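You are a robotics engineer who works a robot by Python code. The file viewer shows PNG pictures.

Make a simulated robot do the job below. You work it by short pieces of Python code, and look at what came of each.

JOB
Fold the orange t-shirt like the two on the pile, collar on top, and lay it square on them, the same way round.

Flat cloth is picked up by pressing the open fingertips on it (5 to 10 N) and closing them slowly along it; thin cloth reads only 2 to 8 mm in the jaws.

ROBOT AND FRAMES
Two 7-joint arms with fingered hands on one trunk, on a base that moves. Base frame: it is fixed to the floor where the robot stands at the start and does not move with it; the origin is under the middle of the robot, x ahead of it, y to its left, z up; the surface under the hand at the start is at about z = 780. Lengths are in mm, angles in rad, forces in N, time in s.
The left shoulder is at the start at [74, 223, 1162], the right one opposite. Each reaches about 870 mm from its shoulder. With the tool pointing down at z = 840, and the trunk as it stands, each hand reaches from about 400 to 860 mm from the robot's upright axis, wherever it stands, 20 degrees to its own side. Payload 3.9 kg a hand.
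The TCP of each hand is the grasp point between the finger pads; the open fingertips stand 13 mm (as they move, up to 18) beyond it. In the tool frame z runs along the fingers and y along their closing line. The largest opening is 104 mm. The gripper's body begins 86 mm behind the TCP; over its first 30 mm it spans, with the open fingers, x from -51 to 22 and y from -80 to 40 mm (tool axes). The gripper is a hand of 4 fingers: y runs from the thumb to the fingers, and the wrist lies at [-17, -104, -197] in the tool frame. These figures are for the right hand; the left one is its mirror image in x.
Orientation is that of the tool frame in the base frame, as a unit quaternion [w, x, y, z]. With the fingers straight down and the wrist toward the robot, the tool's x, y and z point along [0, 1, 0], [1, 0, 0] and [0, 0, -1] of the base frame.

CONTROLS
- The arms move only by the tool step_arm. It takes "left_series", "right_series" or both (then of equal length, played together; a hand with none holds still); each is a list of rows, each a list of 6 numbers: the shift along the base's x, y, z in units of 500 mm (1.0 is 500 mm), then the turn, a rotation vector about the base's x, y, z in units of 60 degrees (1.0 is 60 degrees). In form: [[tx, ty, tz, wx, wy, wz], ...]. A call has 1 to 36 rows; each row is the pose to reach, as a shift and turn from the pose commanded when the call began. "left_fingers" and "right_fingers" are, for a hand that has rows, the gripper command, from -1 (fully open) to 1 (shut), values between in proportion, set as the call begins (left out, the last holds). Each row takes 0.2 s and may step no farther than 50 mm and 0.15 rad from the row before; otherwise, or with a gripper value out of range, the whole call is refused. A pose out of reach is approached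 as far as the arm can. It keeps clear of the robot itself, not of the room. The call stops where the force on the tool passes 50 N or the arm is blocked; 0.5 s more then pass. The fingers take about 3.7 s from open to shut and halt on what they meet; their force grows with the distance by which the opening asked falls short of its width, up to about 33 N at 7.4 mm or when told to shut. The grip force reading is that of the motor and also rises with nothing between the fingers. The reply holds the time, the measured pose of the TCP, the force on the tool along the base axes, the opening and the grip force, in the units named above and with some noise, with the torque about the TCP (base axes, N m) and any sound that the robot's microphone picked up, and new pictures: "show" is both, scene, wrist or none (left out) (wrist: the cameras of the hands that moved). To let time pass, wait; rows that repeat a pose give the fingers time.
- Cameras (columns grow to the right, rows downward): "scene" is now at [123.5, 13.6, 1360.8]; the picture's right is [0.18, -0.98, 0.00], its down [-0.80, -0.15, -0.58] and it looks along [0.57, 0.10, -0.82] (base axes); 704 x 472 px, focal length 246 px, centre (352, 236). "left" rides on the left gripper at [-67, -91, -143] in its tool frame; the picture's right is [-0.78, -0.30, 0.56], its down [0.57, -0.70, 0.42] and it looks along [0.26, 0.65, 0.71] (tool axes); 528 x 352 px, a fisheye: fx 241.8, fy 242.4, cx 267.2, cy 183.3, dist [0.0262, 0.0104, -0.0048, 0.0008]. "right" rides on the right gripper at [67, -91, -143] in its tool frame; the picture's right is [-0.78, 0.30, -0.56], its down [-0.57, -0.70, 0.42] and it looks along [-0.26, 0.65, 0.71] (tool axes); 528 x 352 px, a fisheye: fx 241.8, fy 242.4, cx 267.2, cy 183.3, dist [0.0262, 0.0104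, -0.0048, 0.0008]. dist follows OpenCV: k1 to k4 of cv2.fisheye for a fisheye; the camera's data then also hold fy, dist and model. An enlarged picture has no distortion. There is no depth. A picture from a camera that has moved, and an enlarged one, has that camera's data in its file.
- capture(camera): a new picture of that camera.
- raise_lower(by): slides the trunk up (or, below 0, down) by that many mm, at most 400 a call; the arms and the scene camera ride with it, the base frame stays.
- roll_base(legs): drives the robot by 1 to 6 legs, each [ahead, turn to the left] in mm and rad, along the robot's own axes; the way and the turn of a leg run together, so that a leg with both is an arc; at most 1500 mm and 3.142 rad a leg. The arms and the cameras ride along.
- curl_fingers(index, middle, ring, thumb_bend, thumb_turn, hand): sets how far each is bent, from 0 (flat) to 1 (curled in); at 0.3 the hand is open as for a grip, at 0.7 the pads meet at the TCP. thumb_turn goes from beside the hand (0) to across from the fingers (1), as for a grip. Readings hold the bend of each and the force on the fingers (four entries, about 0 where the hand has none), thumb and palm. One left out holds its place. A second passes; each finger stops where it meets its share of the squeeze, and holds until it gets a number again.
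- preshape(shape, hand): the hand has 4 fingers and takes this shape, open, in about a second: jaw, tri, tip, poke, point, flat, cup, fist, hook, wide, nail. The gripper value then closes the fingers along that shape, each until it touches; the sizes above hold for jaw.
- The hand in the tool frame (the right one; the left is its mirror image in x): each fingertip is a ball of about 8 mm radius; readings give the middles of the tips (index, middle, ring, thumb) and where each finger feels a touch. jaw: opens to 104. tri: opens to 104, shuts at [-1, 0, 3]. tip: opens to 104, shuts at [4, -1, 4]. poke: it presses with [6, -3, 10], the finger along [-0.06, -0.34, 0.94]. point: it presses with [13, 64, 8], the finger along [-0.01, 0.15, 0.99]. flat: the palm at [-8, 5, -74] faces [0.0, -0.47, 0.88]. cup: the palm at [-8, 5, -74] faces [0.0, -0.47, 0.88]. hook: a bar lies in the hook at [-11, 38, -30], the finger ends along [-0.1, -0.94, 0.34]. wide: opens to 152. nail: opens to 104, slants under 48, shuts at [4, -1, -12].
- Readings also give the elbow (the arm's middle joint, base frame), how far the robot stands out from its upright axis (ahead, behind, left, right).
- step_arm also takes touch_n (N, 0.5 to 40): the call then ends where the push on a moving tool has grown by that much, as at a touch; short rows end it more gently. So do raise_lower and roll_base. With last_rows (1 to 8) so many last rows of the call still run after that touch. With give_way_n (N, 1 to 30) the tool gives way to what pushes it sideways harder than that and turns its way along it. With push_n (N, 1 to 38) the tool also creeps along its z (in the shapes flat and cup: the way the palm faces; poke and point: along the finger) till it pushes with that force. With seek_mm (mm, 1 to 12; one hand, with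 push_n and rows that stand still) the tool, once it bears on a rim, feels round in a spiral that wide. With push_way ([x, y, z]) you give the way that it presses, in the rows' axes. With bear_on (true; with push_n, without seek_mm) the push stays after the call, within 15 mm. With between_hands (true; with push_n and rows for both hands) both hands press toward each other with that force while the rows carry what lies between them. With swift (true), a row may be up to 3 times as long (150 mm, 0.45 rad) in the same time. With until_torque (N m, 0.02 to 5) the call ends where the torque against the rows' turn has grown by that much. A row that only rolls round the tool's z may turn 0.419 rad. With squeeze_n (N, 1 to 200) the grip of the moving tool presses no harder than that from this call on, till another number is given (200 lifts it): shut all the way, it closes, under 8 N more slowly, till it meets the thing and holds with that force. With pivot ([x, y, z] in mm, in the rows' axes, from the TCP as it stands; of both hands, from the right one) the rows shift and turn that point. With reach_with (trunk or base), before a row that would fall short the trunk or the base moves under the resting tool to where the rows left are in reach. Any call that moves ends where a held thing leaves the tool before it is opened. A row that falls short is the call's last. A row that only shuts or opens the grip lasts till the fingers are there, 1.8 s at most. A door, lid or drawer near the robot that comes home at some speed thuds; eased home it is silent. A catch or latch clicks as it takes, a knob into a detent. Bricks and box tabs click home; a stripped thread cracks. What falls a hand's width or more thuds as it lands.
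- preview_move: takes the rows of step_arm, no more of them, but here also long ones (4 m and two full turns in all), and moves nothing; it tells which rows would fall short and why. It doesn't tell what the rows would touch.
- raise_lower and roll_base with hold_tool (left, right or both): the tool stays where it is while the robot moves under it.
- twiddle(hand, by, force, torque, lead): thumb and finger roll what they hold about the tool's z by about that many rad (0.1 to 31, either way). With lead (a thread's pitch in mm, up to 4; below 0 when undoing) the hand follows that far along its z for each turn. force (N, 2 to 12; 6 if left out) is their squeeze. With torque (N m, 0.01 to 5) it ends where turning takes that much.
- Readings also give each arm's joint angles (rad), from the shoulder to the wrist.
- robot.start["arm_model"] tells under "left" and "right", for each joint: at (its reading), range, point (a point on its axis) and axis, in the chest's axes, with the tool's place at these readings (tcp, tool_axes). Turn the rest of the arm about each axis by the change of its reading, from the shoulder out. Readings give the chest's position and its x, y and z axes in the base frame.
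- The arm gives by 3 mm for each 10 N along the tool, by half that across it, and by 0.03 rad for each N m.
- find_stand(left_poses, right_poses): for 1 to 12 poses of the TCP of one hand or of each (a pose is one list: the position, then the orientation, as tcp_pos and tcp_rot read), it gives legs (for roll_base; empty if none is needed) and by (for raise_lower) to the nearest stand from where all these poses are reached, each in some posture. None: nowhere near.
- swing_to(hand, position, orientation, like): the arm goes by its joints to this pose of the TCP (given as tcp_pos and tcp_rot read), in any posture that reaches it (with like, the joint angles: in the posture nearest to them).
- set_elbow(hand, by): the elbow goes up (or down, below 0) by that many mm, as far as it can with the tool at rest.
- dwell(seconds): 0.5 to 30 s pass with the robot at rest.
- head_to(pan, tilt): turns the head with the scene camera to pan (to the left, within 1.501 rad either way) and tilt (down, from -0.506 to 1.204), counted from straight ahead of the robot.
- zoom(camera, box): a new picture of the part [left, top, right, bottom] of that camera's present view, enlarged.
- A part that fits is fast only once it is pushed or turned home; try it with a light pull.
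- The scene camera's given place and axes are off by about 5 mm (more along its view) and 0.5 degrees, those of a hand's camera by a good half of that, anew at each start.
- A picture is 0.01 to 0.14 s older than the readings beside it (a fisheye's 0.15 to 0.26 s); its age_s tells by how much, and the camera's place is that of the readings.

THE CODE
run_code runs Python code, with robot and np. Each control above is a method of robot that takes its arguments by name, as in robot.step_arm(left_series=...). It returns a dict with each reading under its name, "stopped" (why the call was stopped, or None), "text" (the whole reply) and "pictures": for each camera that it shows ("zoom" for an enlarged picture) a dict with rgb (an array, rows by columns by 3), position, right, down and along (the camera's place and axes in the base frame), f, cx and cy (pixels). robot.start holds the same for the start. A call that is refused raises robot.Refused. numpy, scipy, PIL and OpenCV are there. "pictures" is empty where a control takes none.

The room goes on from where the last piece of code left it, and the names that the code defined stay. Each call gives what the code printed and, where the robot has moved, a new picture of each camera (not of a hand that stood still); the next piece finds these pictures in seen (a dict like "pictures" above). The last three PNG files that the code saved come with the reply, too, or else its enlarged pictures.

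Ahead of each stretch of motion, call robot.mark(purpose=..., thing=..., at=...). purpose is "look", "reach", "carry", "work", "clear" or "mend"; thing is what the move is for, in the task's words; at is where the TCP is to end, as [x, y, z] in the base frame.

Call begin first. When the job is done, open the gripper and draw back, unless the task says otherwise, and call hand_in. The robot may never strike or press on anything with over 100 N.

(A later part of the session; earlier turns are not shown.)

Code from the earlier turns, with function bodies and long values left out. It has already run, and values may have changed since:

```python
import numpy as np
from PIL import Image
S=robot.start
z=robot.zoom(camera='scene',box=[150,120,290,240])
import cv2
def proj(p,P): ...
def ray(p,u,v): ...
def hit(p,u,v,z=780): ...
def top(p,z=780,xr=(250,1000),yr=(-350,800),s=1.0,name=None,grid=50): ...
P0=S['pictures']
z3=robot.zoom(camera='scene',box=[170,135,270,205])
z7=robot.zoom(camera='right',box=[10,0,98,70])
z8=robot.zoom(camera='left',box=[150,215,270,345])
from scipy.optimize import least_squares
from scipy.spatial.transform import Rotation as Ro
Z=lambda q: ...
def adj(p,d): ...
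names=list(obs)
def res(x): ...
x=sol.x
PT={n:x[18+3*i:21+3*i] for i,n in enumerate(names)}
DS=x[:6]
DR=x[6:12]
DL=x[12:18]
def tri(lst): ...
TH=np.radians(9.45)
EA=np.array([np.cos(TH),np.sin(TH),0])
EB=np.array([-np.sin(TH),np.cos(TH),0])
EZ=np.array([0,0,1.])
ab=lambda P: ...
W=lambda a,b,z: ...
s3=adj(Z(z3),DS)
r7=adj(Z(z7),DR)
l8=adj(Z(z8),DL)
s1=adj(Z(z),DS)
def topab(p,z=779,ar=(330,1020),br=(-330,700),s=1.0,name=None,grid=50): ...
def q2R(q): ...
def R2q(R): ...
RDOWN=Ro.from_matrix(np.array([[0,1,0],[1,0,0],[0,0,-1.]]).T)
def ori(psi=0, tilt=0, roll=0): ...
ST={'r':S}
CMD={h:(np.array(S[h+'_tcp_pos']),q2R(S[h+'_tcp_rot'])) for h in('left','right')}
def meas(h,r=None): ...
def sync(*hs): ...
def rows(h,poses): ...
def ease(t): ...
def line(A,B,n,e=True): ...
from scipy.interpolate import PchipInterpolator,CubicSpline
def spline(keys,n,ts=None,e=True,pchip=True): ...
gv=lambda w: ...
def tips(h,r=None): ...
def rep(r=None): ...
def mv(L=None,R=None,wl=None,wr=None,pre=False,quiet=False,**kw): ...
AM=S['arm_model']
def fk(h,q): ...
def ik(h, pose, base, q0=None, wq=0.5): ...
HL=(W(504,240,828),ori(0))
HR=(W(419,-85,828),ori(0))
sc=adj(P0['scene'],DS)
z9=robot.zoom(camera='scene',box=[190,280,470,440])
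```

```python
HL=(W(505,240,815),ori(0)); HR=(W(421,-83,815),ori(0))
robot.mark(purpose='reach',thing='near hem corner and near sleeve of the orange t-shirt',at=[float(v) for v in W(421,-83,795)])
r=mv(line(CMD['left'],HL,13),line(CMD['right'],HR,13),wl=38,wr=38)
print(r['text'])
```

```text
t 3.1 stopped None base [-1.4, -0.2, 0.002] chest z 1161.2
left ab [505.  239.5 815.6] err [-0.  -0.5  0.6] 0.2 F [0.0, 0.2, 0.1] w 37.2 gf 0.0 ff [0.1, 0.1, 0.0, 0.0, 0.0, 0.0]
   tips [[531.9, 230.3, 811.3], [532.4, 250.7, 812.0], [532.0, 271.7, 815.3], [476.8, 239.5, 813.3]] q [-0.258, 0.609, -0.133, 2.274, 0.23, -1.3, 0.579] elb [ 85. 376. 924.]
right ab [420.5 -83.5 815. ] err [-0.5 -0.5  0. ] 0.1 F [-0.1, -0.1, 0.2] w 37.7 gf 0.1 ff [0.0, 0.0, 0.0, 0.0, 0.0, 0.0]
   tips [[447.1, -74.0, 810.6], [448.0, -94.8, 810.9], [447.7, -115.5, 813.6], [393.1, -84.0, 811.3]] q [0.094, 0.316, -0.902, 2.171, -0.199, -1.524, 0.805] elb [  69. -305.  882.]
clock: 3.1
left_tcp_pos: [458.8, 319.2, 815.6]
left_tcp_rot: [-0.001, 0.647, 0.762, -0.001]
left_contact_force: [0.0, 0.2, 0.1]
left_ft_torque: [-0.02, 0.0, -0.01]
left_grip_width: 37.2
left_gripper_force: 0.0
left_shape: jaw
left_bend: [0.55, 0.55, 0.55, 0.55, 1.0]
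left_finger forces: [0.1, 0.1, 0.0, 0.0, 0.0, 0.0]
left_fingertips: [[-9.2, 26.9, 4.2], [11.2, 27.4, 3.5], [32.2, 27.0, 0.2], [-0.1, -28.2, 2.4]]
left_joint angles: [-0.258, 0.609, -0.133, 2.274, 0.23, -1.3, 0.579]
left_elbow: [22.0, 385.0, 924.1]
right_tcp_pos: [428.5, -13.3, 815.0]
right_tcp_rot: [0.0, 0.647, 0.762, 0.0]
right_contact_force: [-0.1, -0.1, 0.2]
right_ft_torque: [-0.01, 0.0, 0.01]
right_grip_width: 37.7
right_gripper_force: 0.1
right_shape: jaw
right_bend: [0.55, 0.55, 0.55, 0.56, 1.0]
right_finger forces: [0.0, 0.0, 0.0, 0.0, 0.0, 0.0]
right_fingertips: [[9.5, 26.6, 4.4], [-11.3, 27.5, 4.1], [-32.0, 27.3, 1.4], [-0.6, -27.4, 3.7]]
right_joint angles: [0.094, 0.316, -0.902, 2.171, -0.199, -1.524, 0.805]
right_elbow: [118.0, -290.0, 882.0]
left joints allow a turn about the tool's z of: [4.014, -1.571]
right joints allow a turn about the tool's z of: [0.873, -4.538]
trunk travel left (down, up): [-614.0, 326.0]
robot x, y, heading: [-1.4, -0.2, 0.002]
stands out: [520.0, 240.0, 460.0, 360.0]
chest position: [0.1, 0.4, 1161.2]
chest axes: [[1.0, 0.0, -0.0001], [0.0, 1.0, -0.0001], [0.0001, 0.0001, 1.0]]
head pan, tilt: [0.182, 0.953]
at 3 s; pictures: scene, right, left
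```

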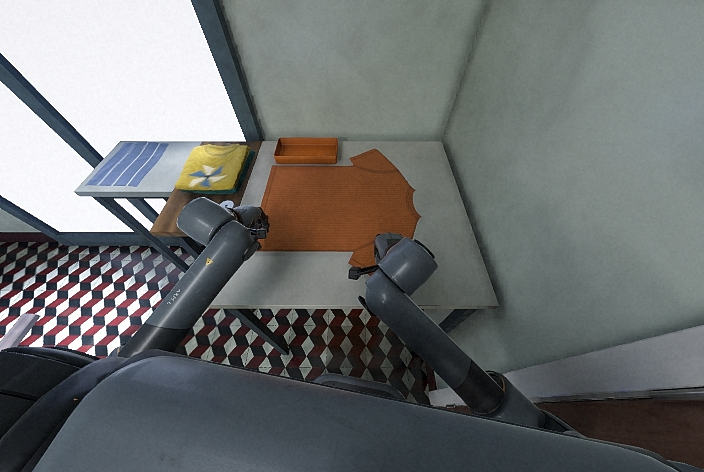

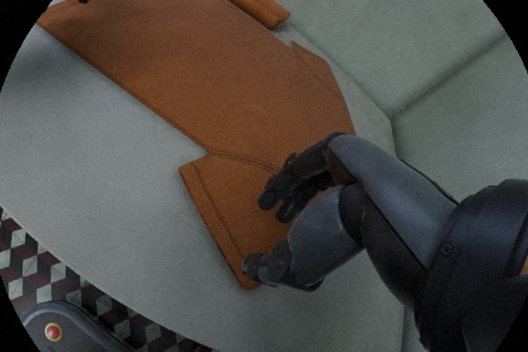

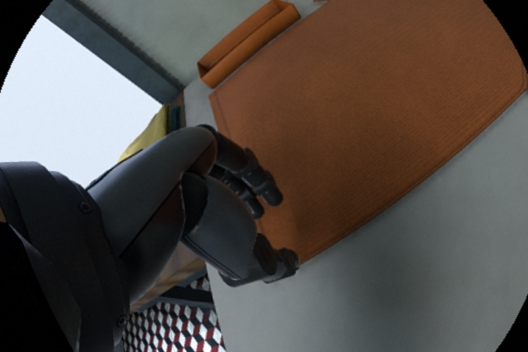

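```python
zp=robot.zoom(camera='scene',box=[160,132,270,205])
Image.fromarray(Z(zp)['rgb']).save('a.png')
def hadj(h,p):
    # carry the fitted mount offset along with the hand
    p0=P0[h]; d=DR if h=='right' else DL
    A0=np.array([p0['right'],p0['down'],p0['along']]).T; A=np.array([p['right'],p['down'],p['along']]).T; T=A@A0.T
    return adj(p,np.r_[T@d[:3],T@d[3:]])
a1=topab(hadj('right',seen['right']),ar=(340,540),br=(-190,60),s=2.5,grid=20,name='b.png')
a2=topab(hadj('left',seen['left']),ar=(420,620),br=(80,330),s=2.5,grid=20,name='c.png')
```

```text
at 3 s; pictures: a.png, b.png, c.png
```

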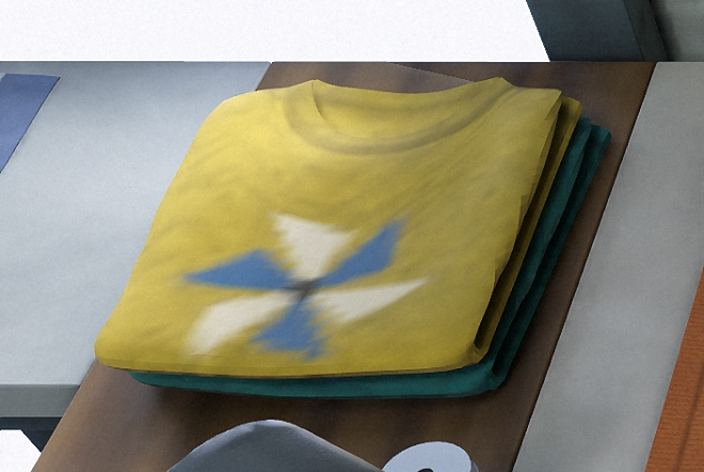

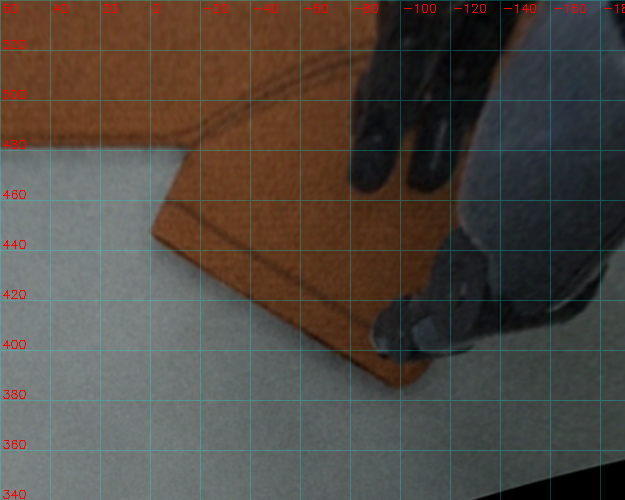

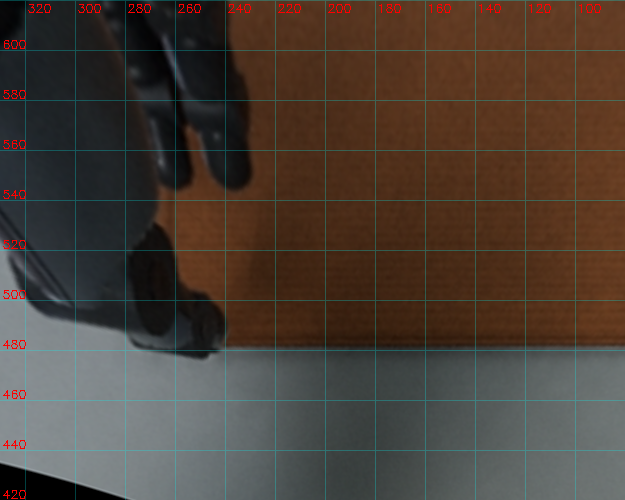

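```python
PL=(W(505,240,796),ori(0,-1)); PR=(W(425,-83,796),ori(0,-0.5))
r=mv(line(CMD['left'],PL,3),line(CMD['right'],PR,3),quiet=True)
r=mv([PL]*7,[PR]*7,push_n=6)
print(r['text'])
```

```text
t 6.0 stopped None base [-1.4, -0.2, 0.002] chest z 1161.4
left ab [505.1 239.5 793.8] err [ 0.1 -0.5 -2.2] 0.3 F [-0.5, 0.8, 6.2] w 38.6 gf 0.0 ff [0.1, 0.1, 0.0, 0.0, 2.0, 0.1]
   tips [[532.0, 230.3, 790.2], [532.6, 250.7, 790.9], [532.1, 271.7, 794.1], [476.9, 239.5, 790.8]] q [-0.291, 0.586, -0.159, 2.231, 0.175, -1.206, 0.579] elb [ 74. 371. 922.]
right ab [424.3 -83.  793. ] err [-0.7  0.  -3. ] 0.2 F [0.3, 0.3, 5.6] w 38.6 gf 0.1 ff [0.1, 0.1, 0.0, 0.0, 0.0, 0.0]
   tips [[451.0, -73.5, 788.9], [451.8, -94.3, 789.1], [451.6, -115.0, 791.8], [397.0, -83.5, 789.1]] q [0.077, 0.326, -0.909, 2.115, -0.216, -1.447, 0.824] elb [  62. -307.  882.]
clock: 6.0
left_tcp_pos: [458.9, 319.2, 793.8]
left_tcp_rot: [0.008, 0.647, 0.762, 0.008]
left_contact_force: [-0.5, 0.8, 6.2]
left_mean force: [-0.33, 0.61, 4.71]
left_ft_torque: [-0.01, 0.0, -0.01]
left_grip_width: 38.6
left_gripper_force: 0.0
left_shape: jaw
left_bend: [0.56, 0.56, 0.55, 0.55, 1.0]
left_finger forces: [0.1, 0.1, 0.0, 0.0, 2.0, 0.1]
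left_fingertips: [[-9.2, 26.9, 4.2], [11.2, 27.4, 3.5], [32.2, 27.0, 0.2], [-0.1, -28.2, 2.4]]
left_touch: [-, -, -, [-4.2, -32.0, 12.8]]
left_joint angles: [-0.291, 0.586, -0.159, 2.231, 0.175, -1.206, 0.579]
left_elbow: [12.0, 377.9, 922.0]
right_tcp_pos: [432.2, -12.2, 793.0]
right_tcp_rot: [0.002, 0.647, 0.762, 0.004]
right_contact_force: [0.3, 0.3, 5.6]
right_mean force: [0.26, -0.14, 4.57]
right_ft_torque: [-0.01, 0.14, 0.0]
right_grip_width: 38.6
right_gripper_force: 0.1
right_shape: jaw
right_bend: [0.55, 0.55, 0.55, 0.55, 1.0]
right_finger forces: [0.1, 0.1, 0.0, 0.0, 0.0, 0.0]
right_fingertips: [[9.5, 26.6, 4.4], [-11.3, 27.5, 4.1], [-32.0, 27.3, 1.4], [-0.6, -27.4, 3.7]]
right_joint angles: [0.077, 0.326, -0.909, 2.115, -0.216, -1.447, 0.824]
right_elbow: [112.0, -293.0, 881.9]
left joints allow a turn about the tool's z of: [4.189, -1.745]
right joints allow a turn about the tool's z of: [0.873, -4.538]
trunk travel left (down, up): [-614.0, 326.0]
robot x, y, heading: [-1.4, -0.2, 0.002]
stands out: [520.0, 240.0, 450.0, 360.0]
chest position: [-1.2, -0.1, 1161.4]
chest axes: [[1.0, 0.0001, 0.001], [-0.0001, 1.0, 0.0002], [-0.001, -0.0002, 1.0]]
head pan, tilt: [0.182, 0.953]
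at 6 s; pictures: scene, right, left
```

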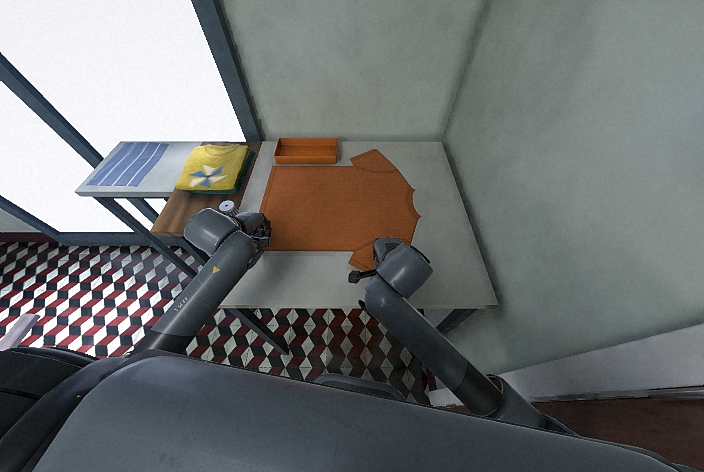

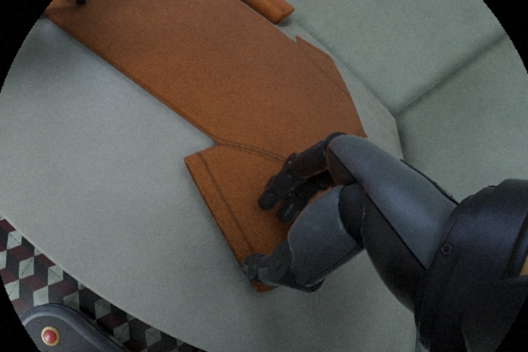

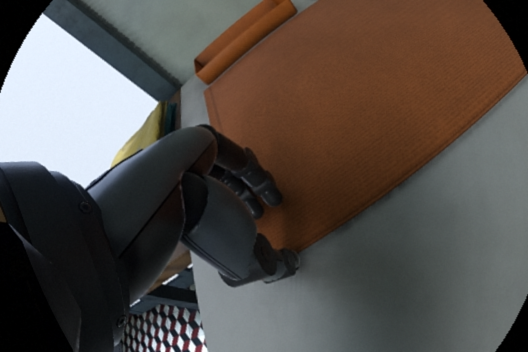

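```python
za=robot.zoom(camera='right',box=[210,170,340,300]); zb=robot.zoom(camera='left',box=[210,165,340,295])
```

```text
at 6 s; pictures: 022_zoom.png, 023_zoom.png
```

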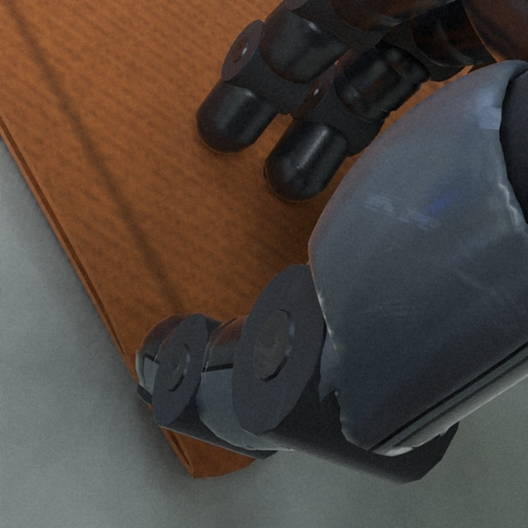

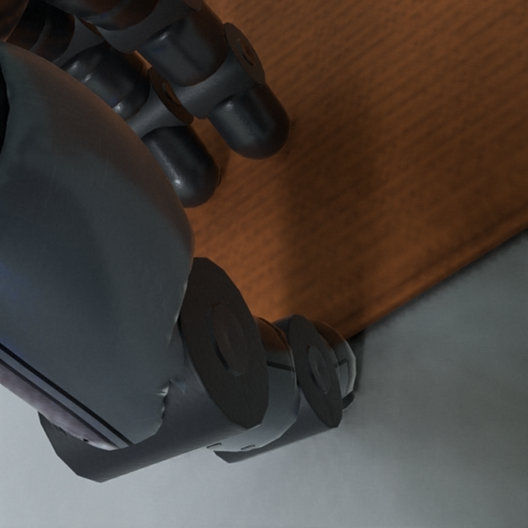

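```python
sync(); CMD['left']=(CMD['left'][0],PL[1]); CMD['right']=(CMD['right'][0],PR[1])
robot.mark(purpose='reach',thing='near hem corner and near sleeve of the orange t-shirt',at=[float(v) for v in CMD['right'][0]])
L1=CMD['left']; R1=(CMD['right'][0],ori(0,1.5))
r=mv([L1]*3,[R1]*3,push_n=7); print(r['left_ft_torque'],r['right_ft_torque'])
r=mv([L1]*10,[R1]*10,wl=0,wr=0,push_n=7)
print(r['text'])
za=robot.zoom(camera='right',box=[200,160,350,310]); zb=robot.zoom(camera='left',box=[200,155,350,305])
```

```text
t 7.0 stopped None base [-1.4, -0.2, 0.002] chest z 1161.4
left ab [505.  239.5 794.2] err [-0.1  0.   0.4] 0.4 F [-0.7, 1.5, 7.2] w 36.2 gf 0.0 ff [0.0, 0.0, 0.1, 0.0, 2.0, 0.1]
   tips [[530.5, 230.5, 790.4], [532.5, 250.6, 791.3], [532.1, 271.6, 794.6], [478.1, 239.9, 790.8]] q [-0.29, 0.588, -0.159, 2.231, 0.178, -1.208, 0.579] elb [ 75. 371. 922.]
right ab [425.2 -82.5 793. ] err [0.9 0.5 0. ] 0.5 F [0.7, -0.4, 7.2] w 36.2 gf 0.0 ff [0.0, 0.0, 0.1, 0.1, 0.0, 0.0]
   tips [[451.2, -74.0, 788.7], [450.6, -93.5, 789.0], [452.4, -114.6, 791.1], [397.2, -82.2, 789.8]] q [0.091, 0.312, -0.899, 2.107, -0.187, -1.47, 0.812] elb [  67. -304.  882.]
[-0.05, -0.07, -0.03] [-0.07, -0.03, -0.03]
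t 11.0 stopped None base [-1.4, -0.2, 0.002] chest z 1161.4
left ab [504.6 239.7 796.1] err [-0.5  0.2  2.3] 0.4 F [-1.5, 0.0, 7.1] w 0.0 gf 33.1 ff [0.1, 0.0, 0.0, 0.0, 0.0, 0.0]
   tips [[500.2, 233.2, 793.9], [513.9, 251.0, 790.3], [505.8, 268.4, 795.7], [503.5, 243.1, 794.9]] q [-0.286, 0.588, -0.157, 2.234, 0.178, -1.216, 0.579] elb [ 76. 371. 922.]
right ab [424.4 -82.3 793.3] err [0.1 0.7 0.3] 0.5 F [0.4, 1.4, 6.7] w 0.0 gf 33.1 ff [0.0, 0.0, 0.0, 0.1, 0.0, 0.1]
   tips [[428.3, -75.8, 789.4], [428.2, -93.0, 787.9], [424.8, -111.1, 793.2], [415.0, -82.9, 789.7]] q [0.089, 0.312, -0.899, 2.108, -0.187, -1.471, 0.81] elb [  67. -304.  882.]
clock: 11.0
left_tcp_pos: [458.4, 319.3, 796.1]
left_tcp_rot: [0.007, 0.648, 0.761, 0.008]
left_contact_force: [-1.5, 0.0, 7.1]
left_mean force: [-1.31, -0.22, 7.65]
left_ft_torque: [0.02, 0.02, -0.01]
left_grip_width: 0.0
left_gripper_force: 33.1
left_shape: jaw
left_bend: [0.72, 0.67, 0.72, 0.7, 1.0]
left_finger forces: [0.1, 0.0, 0.0, 0.0, 0.0, 0.0]
left_fingertips: [[-6.5, -4.4, 2.1], [11.3, 9.1, 6.0], [28.7, 1.0, 0.4], [3.4, -1.1, 1.2]]
left_joint angles: [-0.286, 0.588, -0.157, 2.234, 0.178, -1.216, 0.579]
left_elbow: [14.0, 378.9, 922.0]
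right_tcp_pos: [432.2, -11.5, 793.3]
right_tcp_rot: [-0.007, 0.647, 0.763, -0.006]
right_contact_force: [0.4, 1.4, 6.7]
right_mean force: [0.24, 1.31, 6.87]
right_ft_torque: [-0.04, 0.0, 0.01]
right_grip_width: 0.0
right_gripper_force: 33.1
right_shape: jaw
right_bend: [0.7, 0.71, 0.72, 0.7, 1.0]
right_finger forces: [0.0, 0.0, 0.0, 0.1, 0.0, 0.1]
right_fingertips: [[6.5, 3.9, 3.8], [-10.7, 3.9, 5.3], [-28.8, 0.4, 0.0], [-0.6, -9.4, 3.8]]
right_joint angles: [0.089, 0.312, -0.899, 2.108, -0.187, -1.471, 0.81]
right_elbow: [116.1, -289.2, 881.8]
left joints allow a turn about the tool's z of: [4.189, -1.745]
right joints allow a turn about the tool's z of: [0.873, -4.538]
trunk travel left (down, up): [-614.0, 326.0]
robot x, y, heading: [-1.4, -0.2, 0.002]
stands out: [500.0, 240.0, 460.0, 360.0]
chest position: [-1.6, -0.1, 1161.4]
chest axes: [[1.0, 0.0, 0.0015], [0.0, 1.0, 0.0002], [-0.0015, -0.0002, 1.0]]
head pan, tilt: [0.182, 0.953]
at 11 s; pictures: scene, right, left, 026_zoom.png, 027_zoom.png
```

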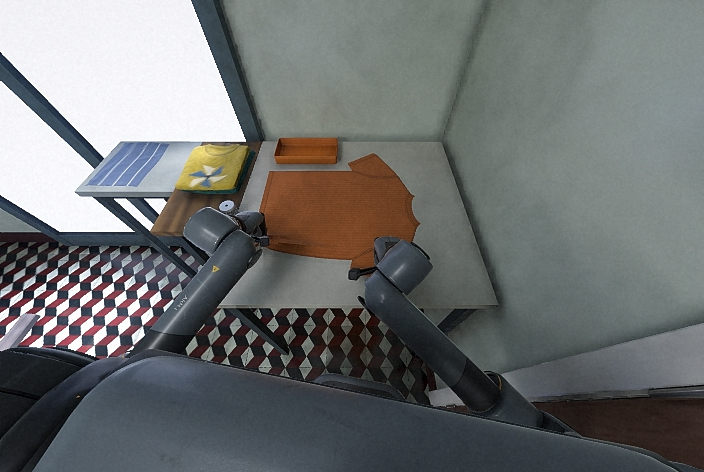

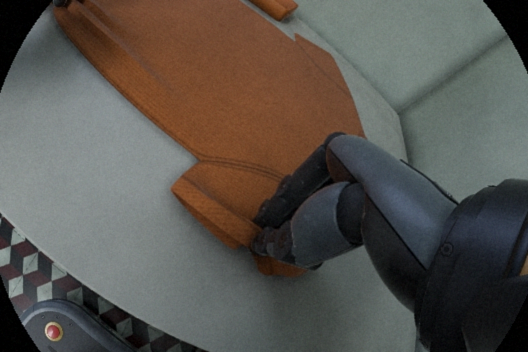

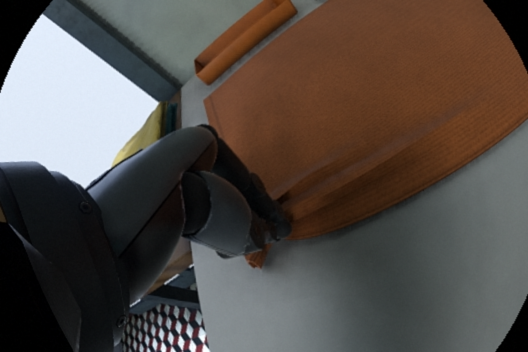

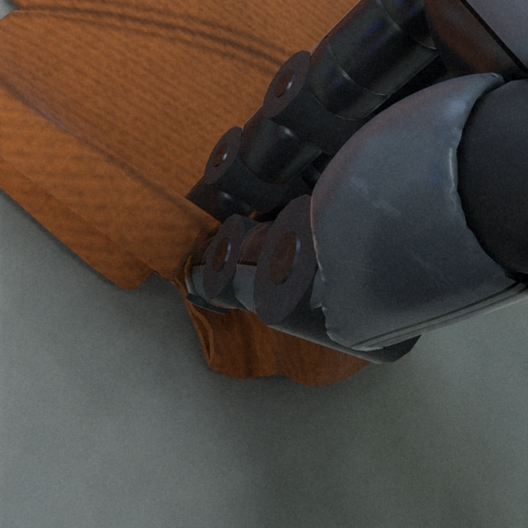

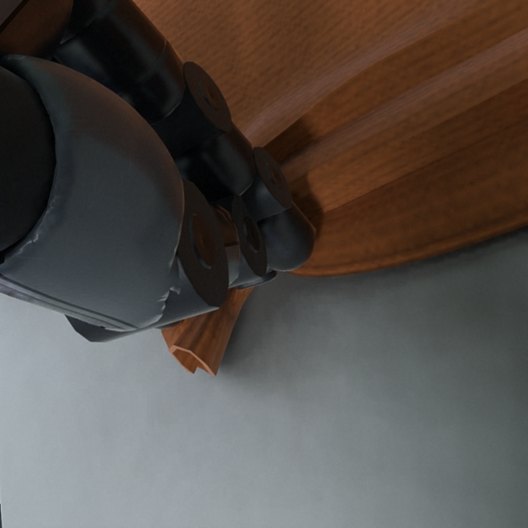

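```python
def look(box=[230,130,450,300],z=779,ar=(340,980),br=(-280,340),s=1.4,name='a.png',grid=50,D=None):
    q=robot.zoom(camera='scene',box=box); p=sadj(Z(q)); topab(p,z=z,ar=ar,br=br,s=s,name=name,grid=grid); return p
def sadj(p):
    p0=P0['scene']; A0=np.array([p0['right'],p0['down'],p0['along']]).T; A=np.array([p['right'],p['down'],p['along']]).T; T=A@A0.T
    return adj(p,np.r_[T@DS[:3],T@DS[3:]])
p=look()
```

```text
at 11 s; pictures: a.png
```

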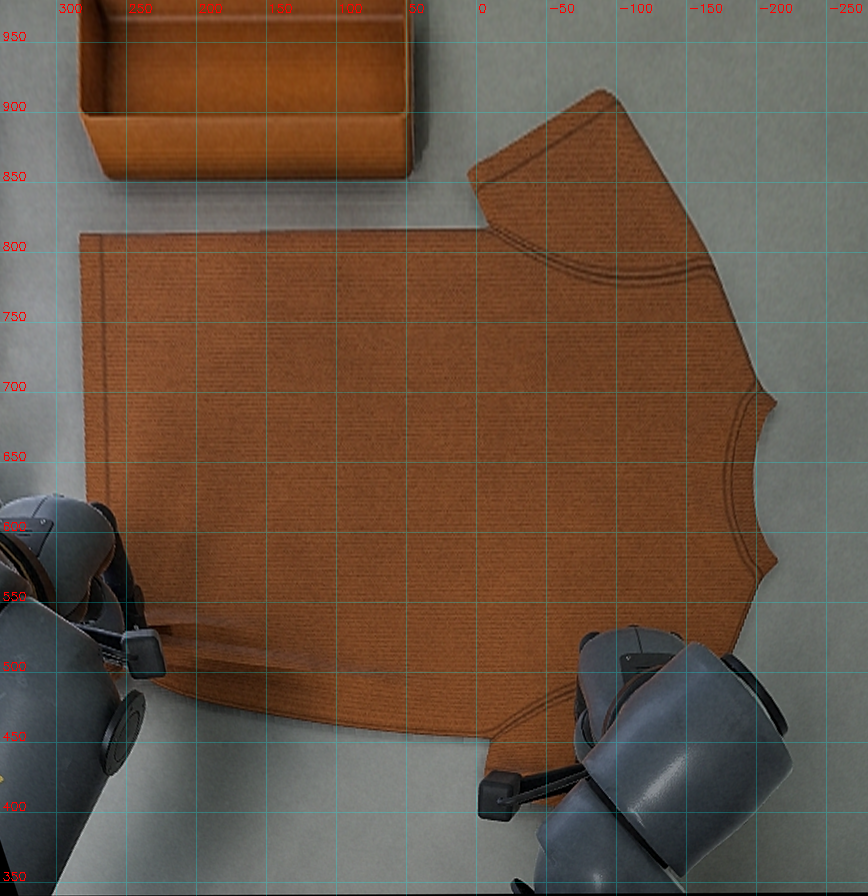

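```python
p9=sadj(Z(z9))
for n,(u,v,zz) in {'skirt1':(572,112,0),'skirt2':(598,300,0),'casing foot a':(600,317,0),'casing foot b':(604,347,0)}.items(): print(n,np.round(ab(hit(p9,u,v,zz))))
def arc(a0,a1,b,rz,z0,z1,t0,t1,phis,psi=0):
    out=[]
    for f in np.radians(phis):
        s=(1-np.cos(f))/2; k=f/np.pi
        out.append((W(a0+(a1-a0)*s,b,z0+(z1-z0)*s+rz*np.sin(f)),ori(psi,t0+(t1-t0)*k)))
    return out
ph=np.array([4,12,23,36,50,64,78,90,102,116,130,143,155,166,174,180])
AL=arc(504.6,562,239.7,45,796,806,-1,25,ph); AR=arc(424.4,638,-82.5,98,794,806,1.5,22,ph)
sync()
mv(AL,AR,pre=True)
q=robot.zoom(camera='scene',box=[400,290,620,440])
```

```text
skirt1 [ 576. -376.    0.]
skirt2 [ 219. -371.    0.]
casing foot a [ 192. -370.    0.]
casing foot b [ 146. -370.    0.]
every row is in reach
left fingertips at the last pose, as now bent (base frame): [[512.0, 322.0, 802.0], [519.0, 341.0, 793.0], [511.0, 358.0, 801.0], [514.0, 333.0, 801.0]]
right fingertips at the last pose, as now bent (base frame): [[644.0, 30.0, 797.0], [647.0, 12.0, 796.0], [648.0, -6.0, 802.0], [634.0, 20.0, 802.0]]
at 11 s; pictures: scene, 031_zoom.png
```

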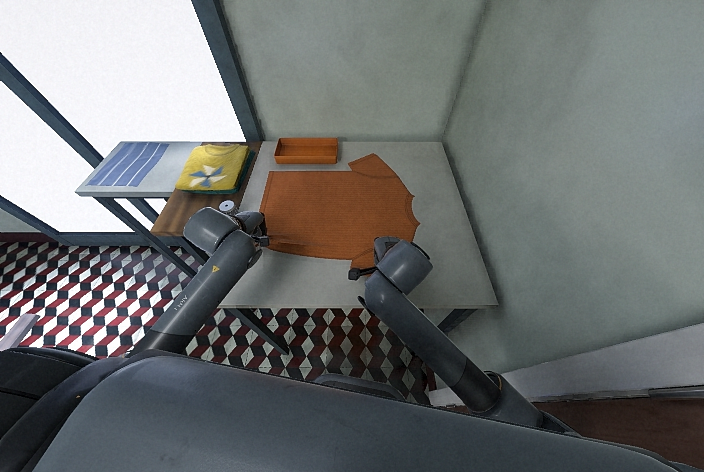

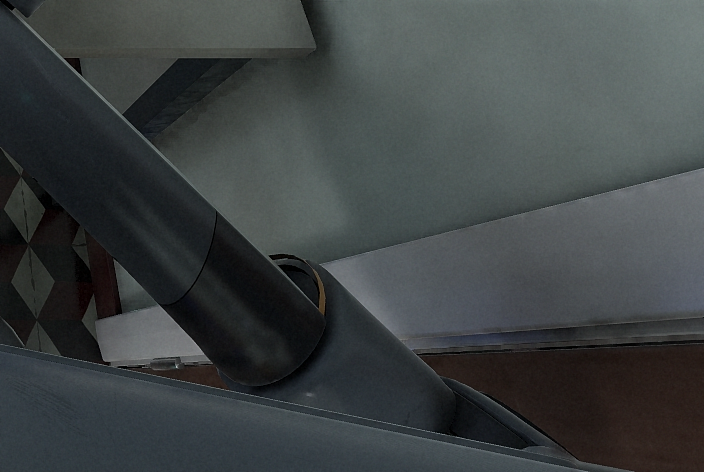

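```python
base=(0,0,-9.45,1161)
def circle(h,pose,base,q):
    q,e,pts=ik(h,pose,base,q); s=pts[1]; el=pts[3]; w=pts[5]; n=(w-s)/np.linalg.norm(w-s); c=s+n*((el-s)@n); rad=np.linalg.norm(el-c)
    d=np.array([0,0,-1.]); d-=n*(d@n); d/=np.linalg.norm(d); o=np.cross(n,d); 
    if h=='right' and o[1]>0 or h=='left' and o[1]<0:o=-o
    return q,c,rad,d,o,np.degrees(np.arctan2((el-c)@o,(el-c)@d)),el
q=ST['r']['right_joint angles']
for p in [CMD['right']]+AR[::2]:
    q,c,rad,d,o,sw,el=circle('right',p,base,q)
    print(np.round(q,2),round(sw),np.round(el),[np.round(c+rad*(d*np.cos(t)+o*np.sin(t))).tolist() for t in np.radians([0,15,30])])
print(circle('right',meas('right',S),base,S['right_joint angles'])[5],circle('left',meas('left',S),base,S['left_joint angles'])[5],circle('left',meas('left'),base,ST['r']['left_joint angles'])[5])
```

```text
[ 0.09  0.31 -0.9   2.11 -0.19 -1.47  0.81] 18 [  66. -304.  881.] [[28.0, -235.0, 871.0], [60.0, -294.0, 878.0], [97.0, -346.0, 901.0]]
[ 0.1   0.3  -0.89  2.12 -0.17 -1.51  0.8 ] 18 [  72. -302.  882.] [[34.0, -232.0, 870.0], [66.0, -292.0, 878.0], [102.0, -344.0, 902.0]]
[ 0.18  0.25 -0.84  2.14 -0.1  -1.64  0.75] 17 [  97. -291.  883.] [[62.0, -221.0, 872.0], [92.0, -281.0, 880.0], [125.0, -336.0, 905.0]]
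[ 0.33  0.17 -0.74  2.08  0.02 -1.78  0.71] 17 [ 145. -273.  895.] [[116.0, -203.0, 883.0], [141.0, -263.0, 892.0], [168.0, -319.0, 917.0]]
[ 0.5   0.11 -0.64  1.91  0.13 -1.83  0.67] 18 [ 196. -258.  918.] [[171.0, -189.0, 907.0], [192.0, -247.0, 915.0], [213.0, -300.0, 938.0]]
[ 0.64  0.08 -0.57  1.7   0.21 -1.8   0.64] 19 [ 231. -248.  942.] [[210.0, -184.0, 931.0], [227.0, -236.0, 938.0], [244.0, -285.0, 960.0]]
[ 0.78  0.05 -0.54  1.43  0.29 -1.7   0.61] 20 [ 261. -238.  970.] [[244.0, -181.0, 960.0], [257.0, -225.0, 966.0], [270.0, -266.0, 983.0]]
[ 0.87  0.02 -0.54  1.18  0.34 -1.58  0.58] 20 [ 278. -227.  990.] [[265.0, -179.0, 981.0], [274.0, -215.0, 986.0], [285.0, -249.0, 1000.0]]
[ 0.91 -0.   -0.55  1.02  0.37 -1.5   0.56] 19 [ 285. -217. 1000.] [[274.0, -179.0, 993.0], [282.0, -209.0, 997.0], [291.0, -236.0, 1009.0]]
-3.3874272495080215 35.014723372508506 38.30963571389711
at 11 s; pictures: none, as the robot has not moved
```

```python
robot.mark(purpose='work',thing='fold the near side of the orange t-shirt in',at=[float(v) for v in AR[-1][0]])
r=robot.set_elbow(hand='right',by=-9); ST['r']=r; rep(r)
r=mv(AL[:8],AR[:8])
```

```text
t 11.5 stopped None base [-1.4, -0.2, 0.002] chest z 1161.3
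left ab [504.3 240.  796.2] err [-0.3  0.2  0.1] 0.0 F [-0.2, -0.8, 6.8] w 0.0 gf 33.0 ff [0.0, 0.1, 0.0, 0.1, 0.0, 0.0]
   tips [[500.0, 233.5, 794.0], [513.6, 251.2, 790.4], [505.5, 268.6, 795.8], [503.3, 243.4, 795.0]] q [-0.288, 0.59, -0.157, 2.236, 0.178, -1.216, 0.579] elb [ 75. 372. 922.]
right ab [424.4 -82.3 793.2] err [ 0.   0.  -0.1] 0.0 F [0.3, 0.9, 6.1] w 0.0 gf 32.9 ff [0.1, 0.0, 0.1, 0.0, 0.0, 0.0]
   tips [[428.3, -75.8, 789.3], [428.2, -93.0, 787.8], [424.8, -111.1, 793.1], [415.0, -82.9, 789.6]] q [0.061, 0.276, -0.878, 2.103, -0.209, -1.468, 0.77] elb [  61. -293.  878.]
t 13.6 stopped None base [-1.4, -0.2, 0.002] chest z 1162.0
left ab [533.3 240.2 842.3] err [-0.   0.5 -3.7] 0.3 F [0.3, 0.1, -0.3] w 0.0 gf 33.7 ff [0.1, 0.1, 0.0, 0.1, 0.0, 0.0]
   tips [[528.5, 233.7, 841.2], [540.9, 251.5, 834.5], [534.1, 268.9, 841.6], [531.9, 243.6, 841.4]] q [0.014, 0.656, -0.099, 2.142, 0.476, -1.606, 0.56] elb [168. 375. 931.]
right ab [532.1 -83.3 893.9] err [ 0.9 -0.8 -4.1] 0.8 F [0.0, 0.2, 0.0] w 0.0 gf 32.9 ff [0.1, 0.1, 0.1, 0.0, 0.1, 0.0]
   tips [[535.1, -76.8, 889.3], [534.8, -94.0, 888.0], [532.5, -112.1, 894.0], [522.1, -83.9, 892.2]] q [0.646, 0.239, -0.698, 1.834, 0.339, -1.785, 0.794] elb [ 228. -291.  949.]
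at 14 s; pictures: scene, right, left
```

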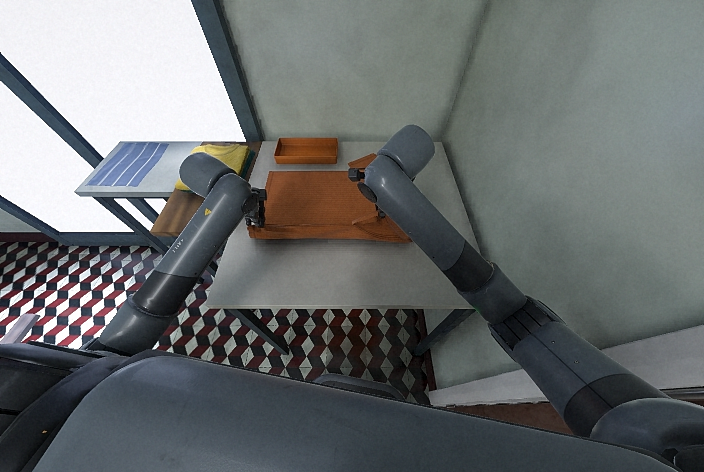

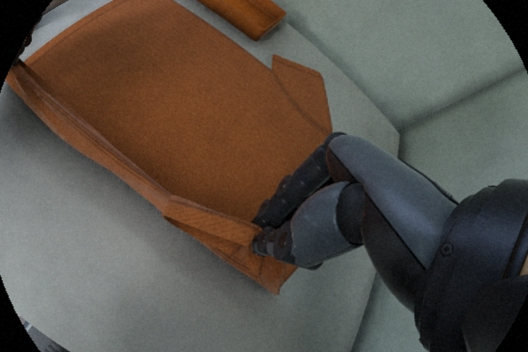

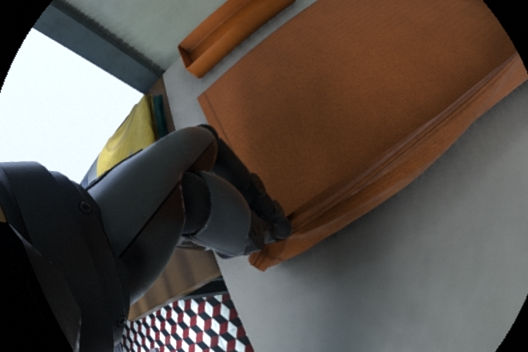

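```python
q=robot.zoom(camera='scene',box=[235,165,425,265]); za=robot.zoom(camera='right',box=[120,130,320,330]); zb=robot.zoom(camera='left',box=[220,110,420,310])
```

```text
at 16 s; pictures: 036_zoom.png, 037_zoom.png, 038_zoom.png
```

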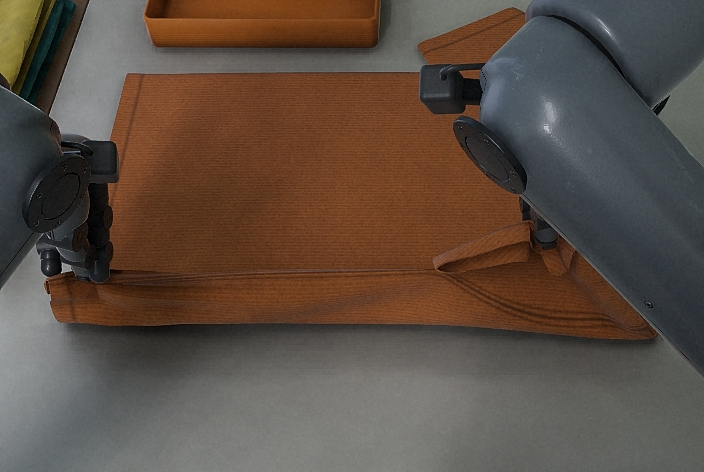

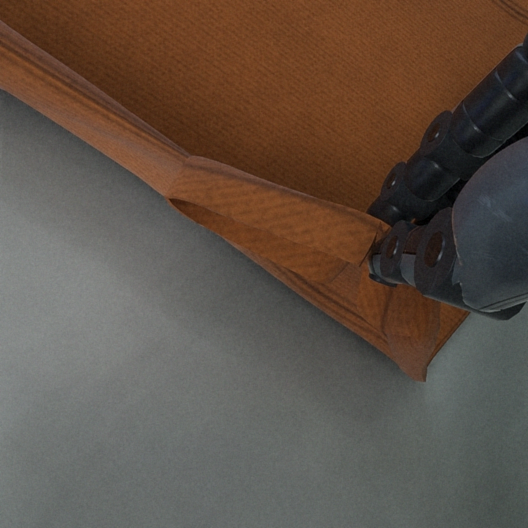

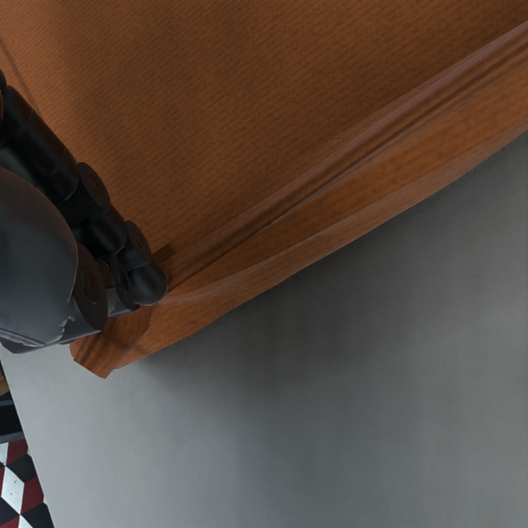

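```python
r=mv(AL[8:],AR[8:])
q=robot.zoom(camera='scene',box=[235,150,425,260]); za=robot.zoom(camera='right',box=[120,130,340,350]); zb=robot.zoom(camera='left',box=[220,110,420,310])
```

```text
t 20.8 stopped None base [-1.4, -0.2, 0.002] chest z 1162.2
left ab [562.3 239.7 802. ] err [ 0.3  0.  -4. ] 0.2 F [0.6, -0.1, 0.5] w 0.0 gf 33.2 ff [0.0, 0.0, 0.1, 0.0, 0.0, 0.1]
   tips [[557.4, 233.2, 802.0], [568.0, 251.0, 792.7], [563.1, 268.4, 801.2], [560.8, 243.1, 801.4]] q [0.223, 0.644, -0.178, 1.817, 0.6, -1.686, 0.511] elb [226. 356. 941.]
right ab [638.2 -83.1 802.4] err [ 0.2 -0.6 -3.6] 0.7 F [0.0, 0.5, 0.6] w 0.0 gf 33.1 ff [0.0, 0.0, 0.0, 0.1, 0.0, 0.0]
   tips [[640.4, -76.6, 797.4], [639.7, -93.9, 796.1], [638.5, -111.9, 802.4], [628.1, -83.7, 802.5]] q [1.016, 0.155, -0.862, 1.014, 0.695, -1.403, 0.703] elb [ 301. -251. 1026.]
at 21 s; pictures: scene, right, left, 040_zoom.png, 041_zoom.png, 042_zoom.png
```

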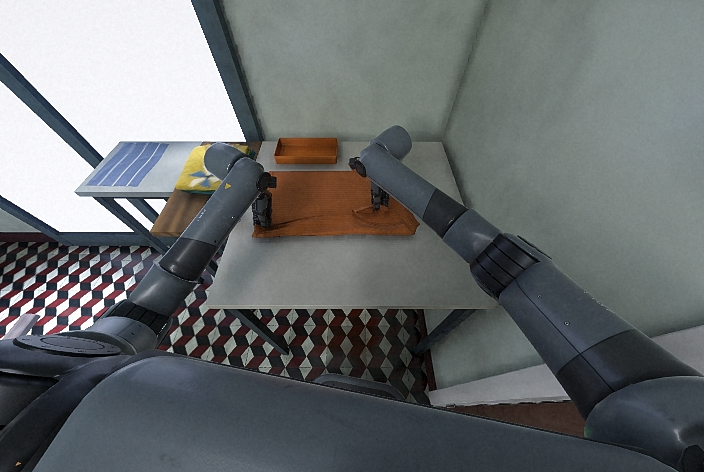

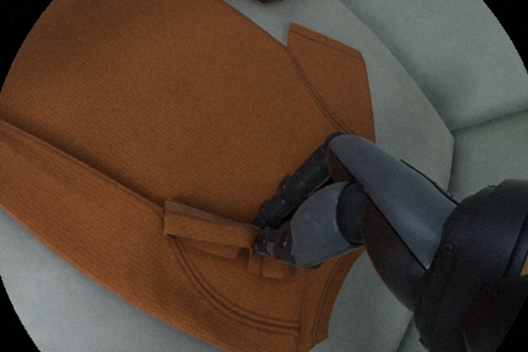

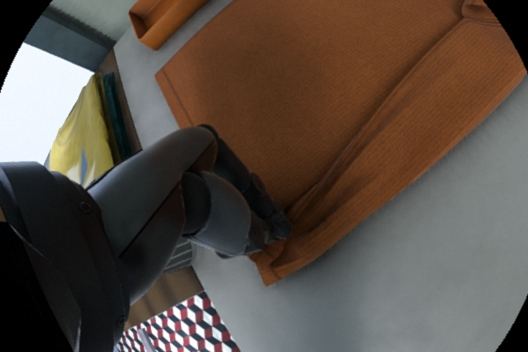

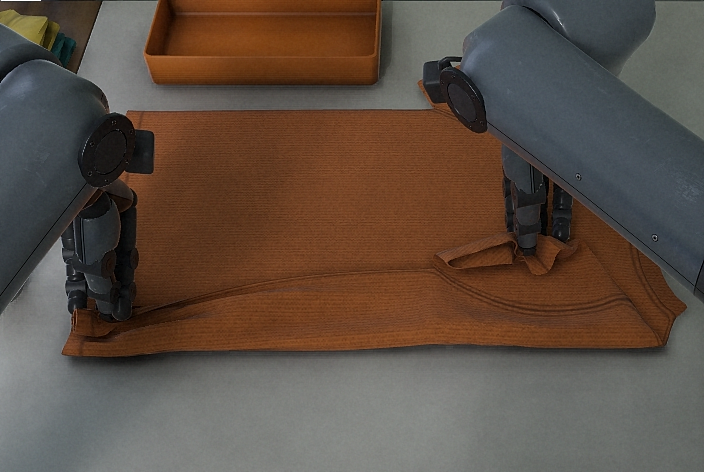

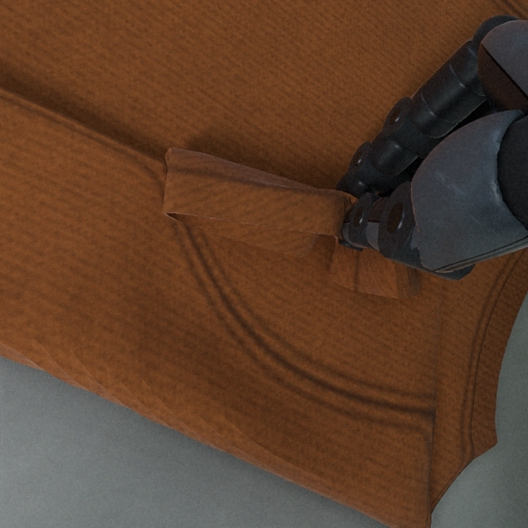

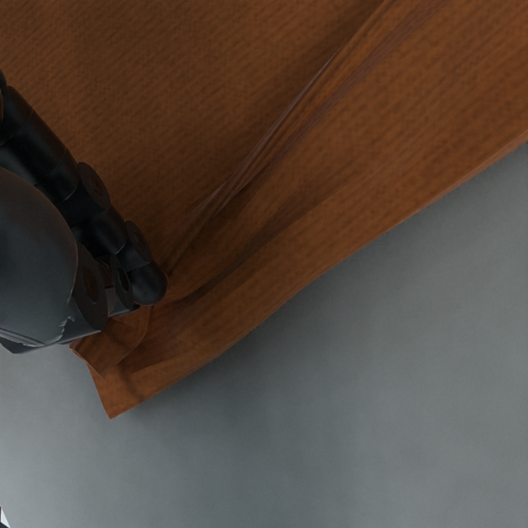

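```python
sync()
p=look(z=786)
topab(hadj('left',seen['left']),z=786,ar=(480,680),br=(-30,330),s=2.5,grid=20,name='c.png');
```

```text
at 22 s; pictures: a.png, c.png
```

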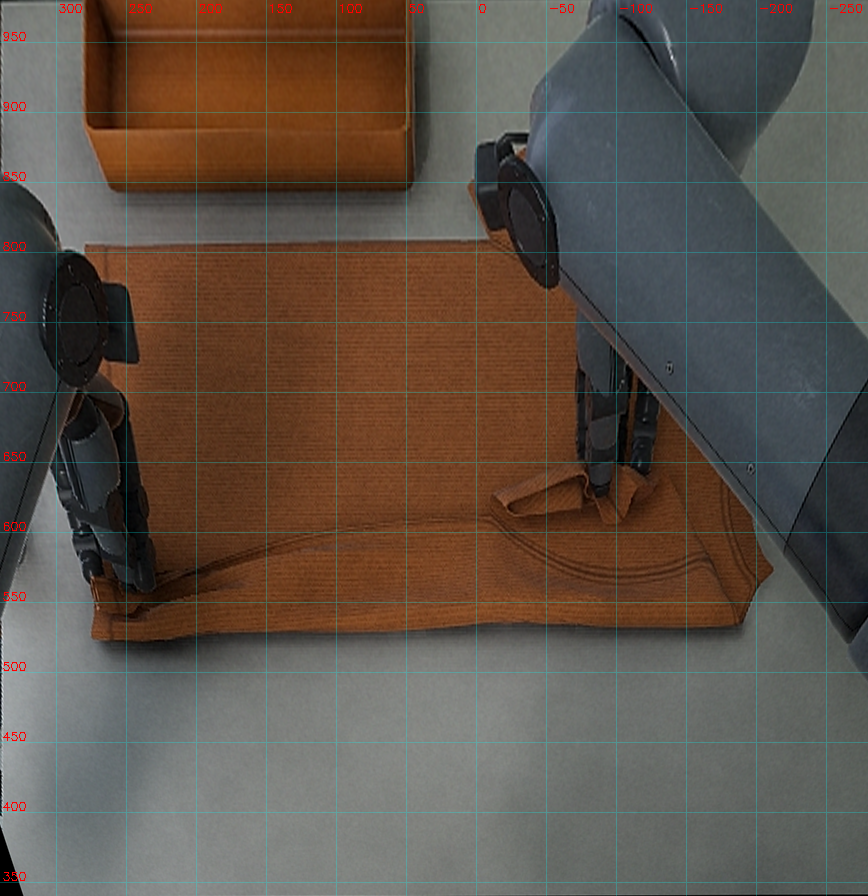

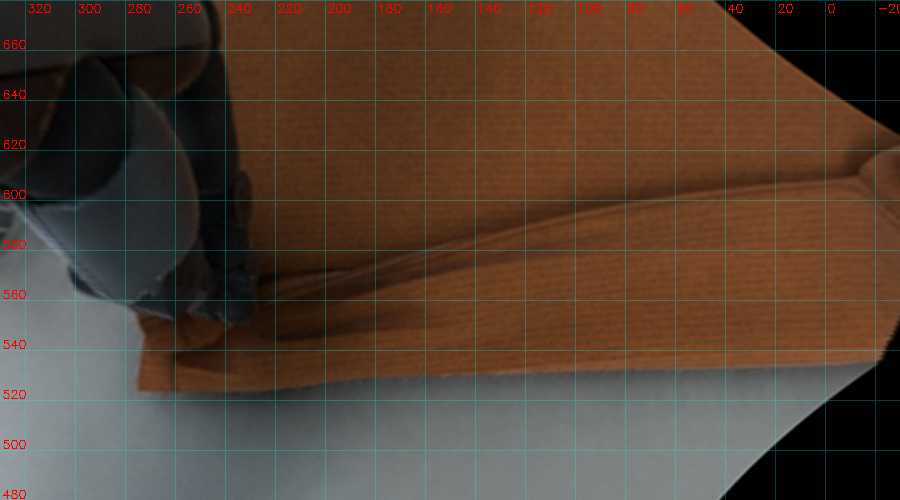

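```python
robot.mark(purpose='work',thing='smooth the near flap of the orange t-shirt',at=[float(v) for v in W(670,-83,804)])
L=spline([CMD['left'],(W(578,240,803),ori(0,20)),(W(598,240,804),ori(0,10))],7,e=False)
R=spline([CMD['right'],(W(648,-83,803),ori(0,18)),(W(668,-83,804),ori(0,10))],7,e=False)
r=mv(L,R,wl=30,wr=30)
q=robot.zoom(camera='scene',box=[235,150,425,260]); za=robot.zoom(camera='right',box=[140,150,340,350]); zb=robot.zoom(camera='left',box=[200,140,400,340])
```

```text
t 23.5 stopped None base [-1.4, -0.2, 0.002] chest z 1162.2
left ab [597.9 240.2 803.7] err [-0.1  0.2 -0.3] 0.5 F [-0.1, 0.2, 0.1] w 29.8 gf 0.1 ff [0.0, 0.1, 0.0, 0.1, 0.0, 0.0]
   tips [[619.6, 231.2, 796.1], [619.2, 252.1, 796.5], [620.4, 271.0, 799.3], [573.8, 240.0, 805.1]] q [0.154, 0.635, -0.182, 1.866, 0.442, -1.44, 0.529] elb [206. 359. 934.]
right ab [667.7 -83.3 803.3] err [-0.3 -0.3 -0.7] 0.4 F [0.0, 0.1, 0.1] w 31.0 gf 0.1 ff [0.0, 0.0, 0.1, 0.0, 0.1, 0.0]
   tips [[690.1, -74.3, 795.3], [689.3, -94.7, 796.5], [690.5, -113.9, 799.7], [643.1, -82.6, 804.0]] q [0.951, 0.199, -0.895, 1.112, 0.531, -1.232, 0.777] elb [ 290. -266. 1011.]
at 24 s; pictures: scene, right, left, 046_zoom.png, 047_zoom.png, 048_zoom.png
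```

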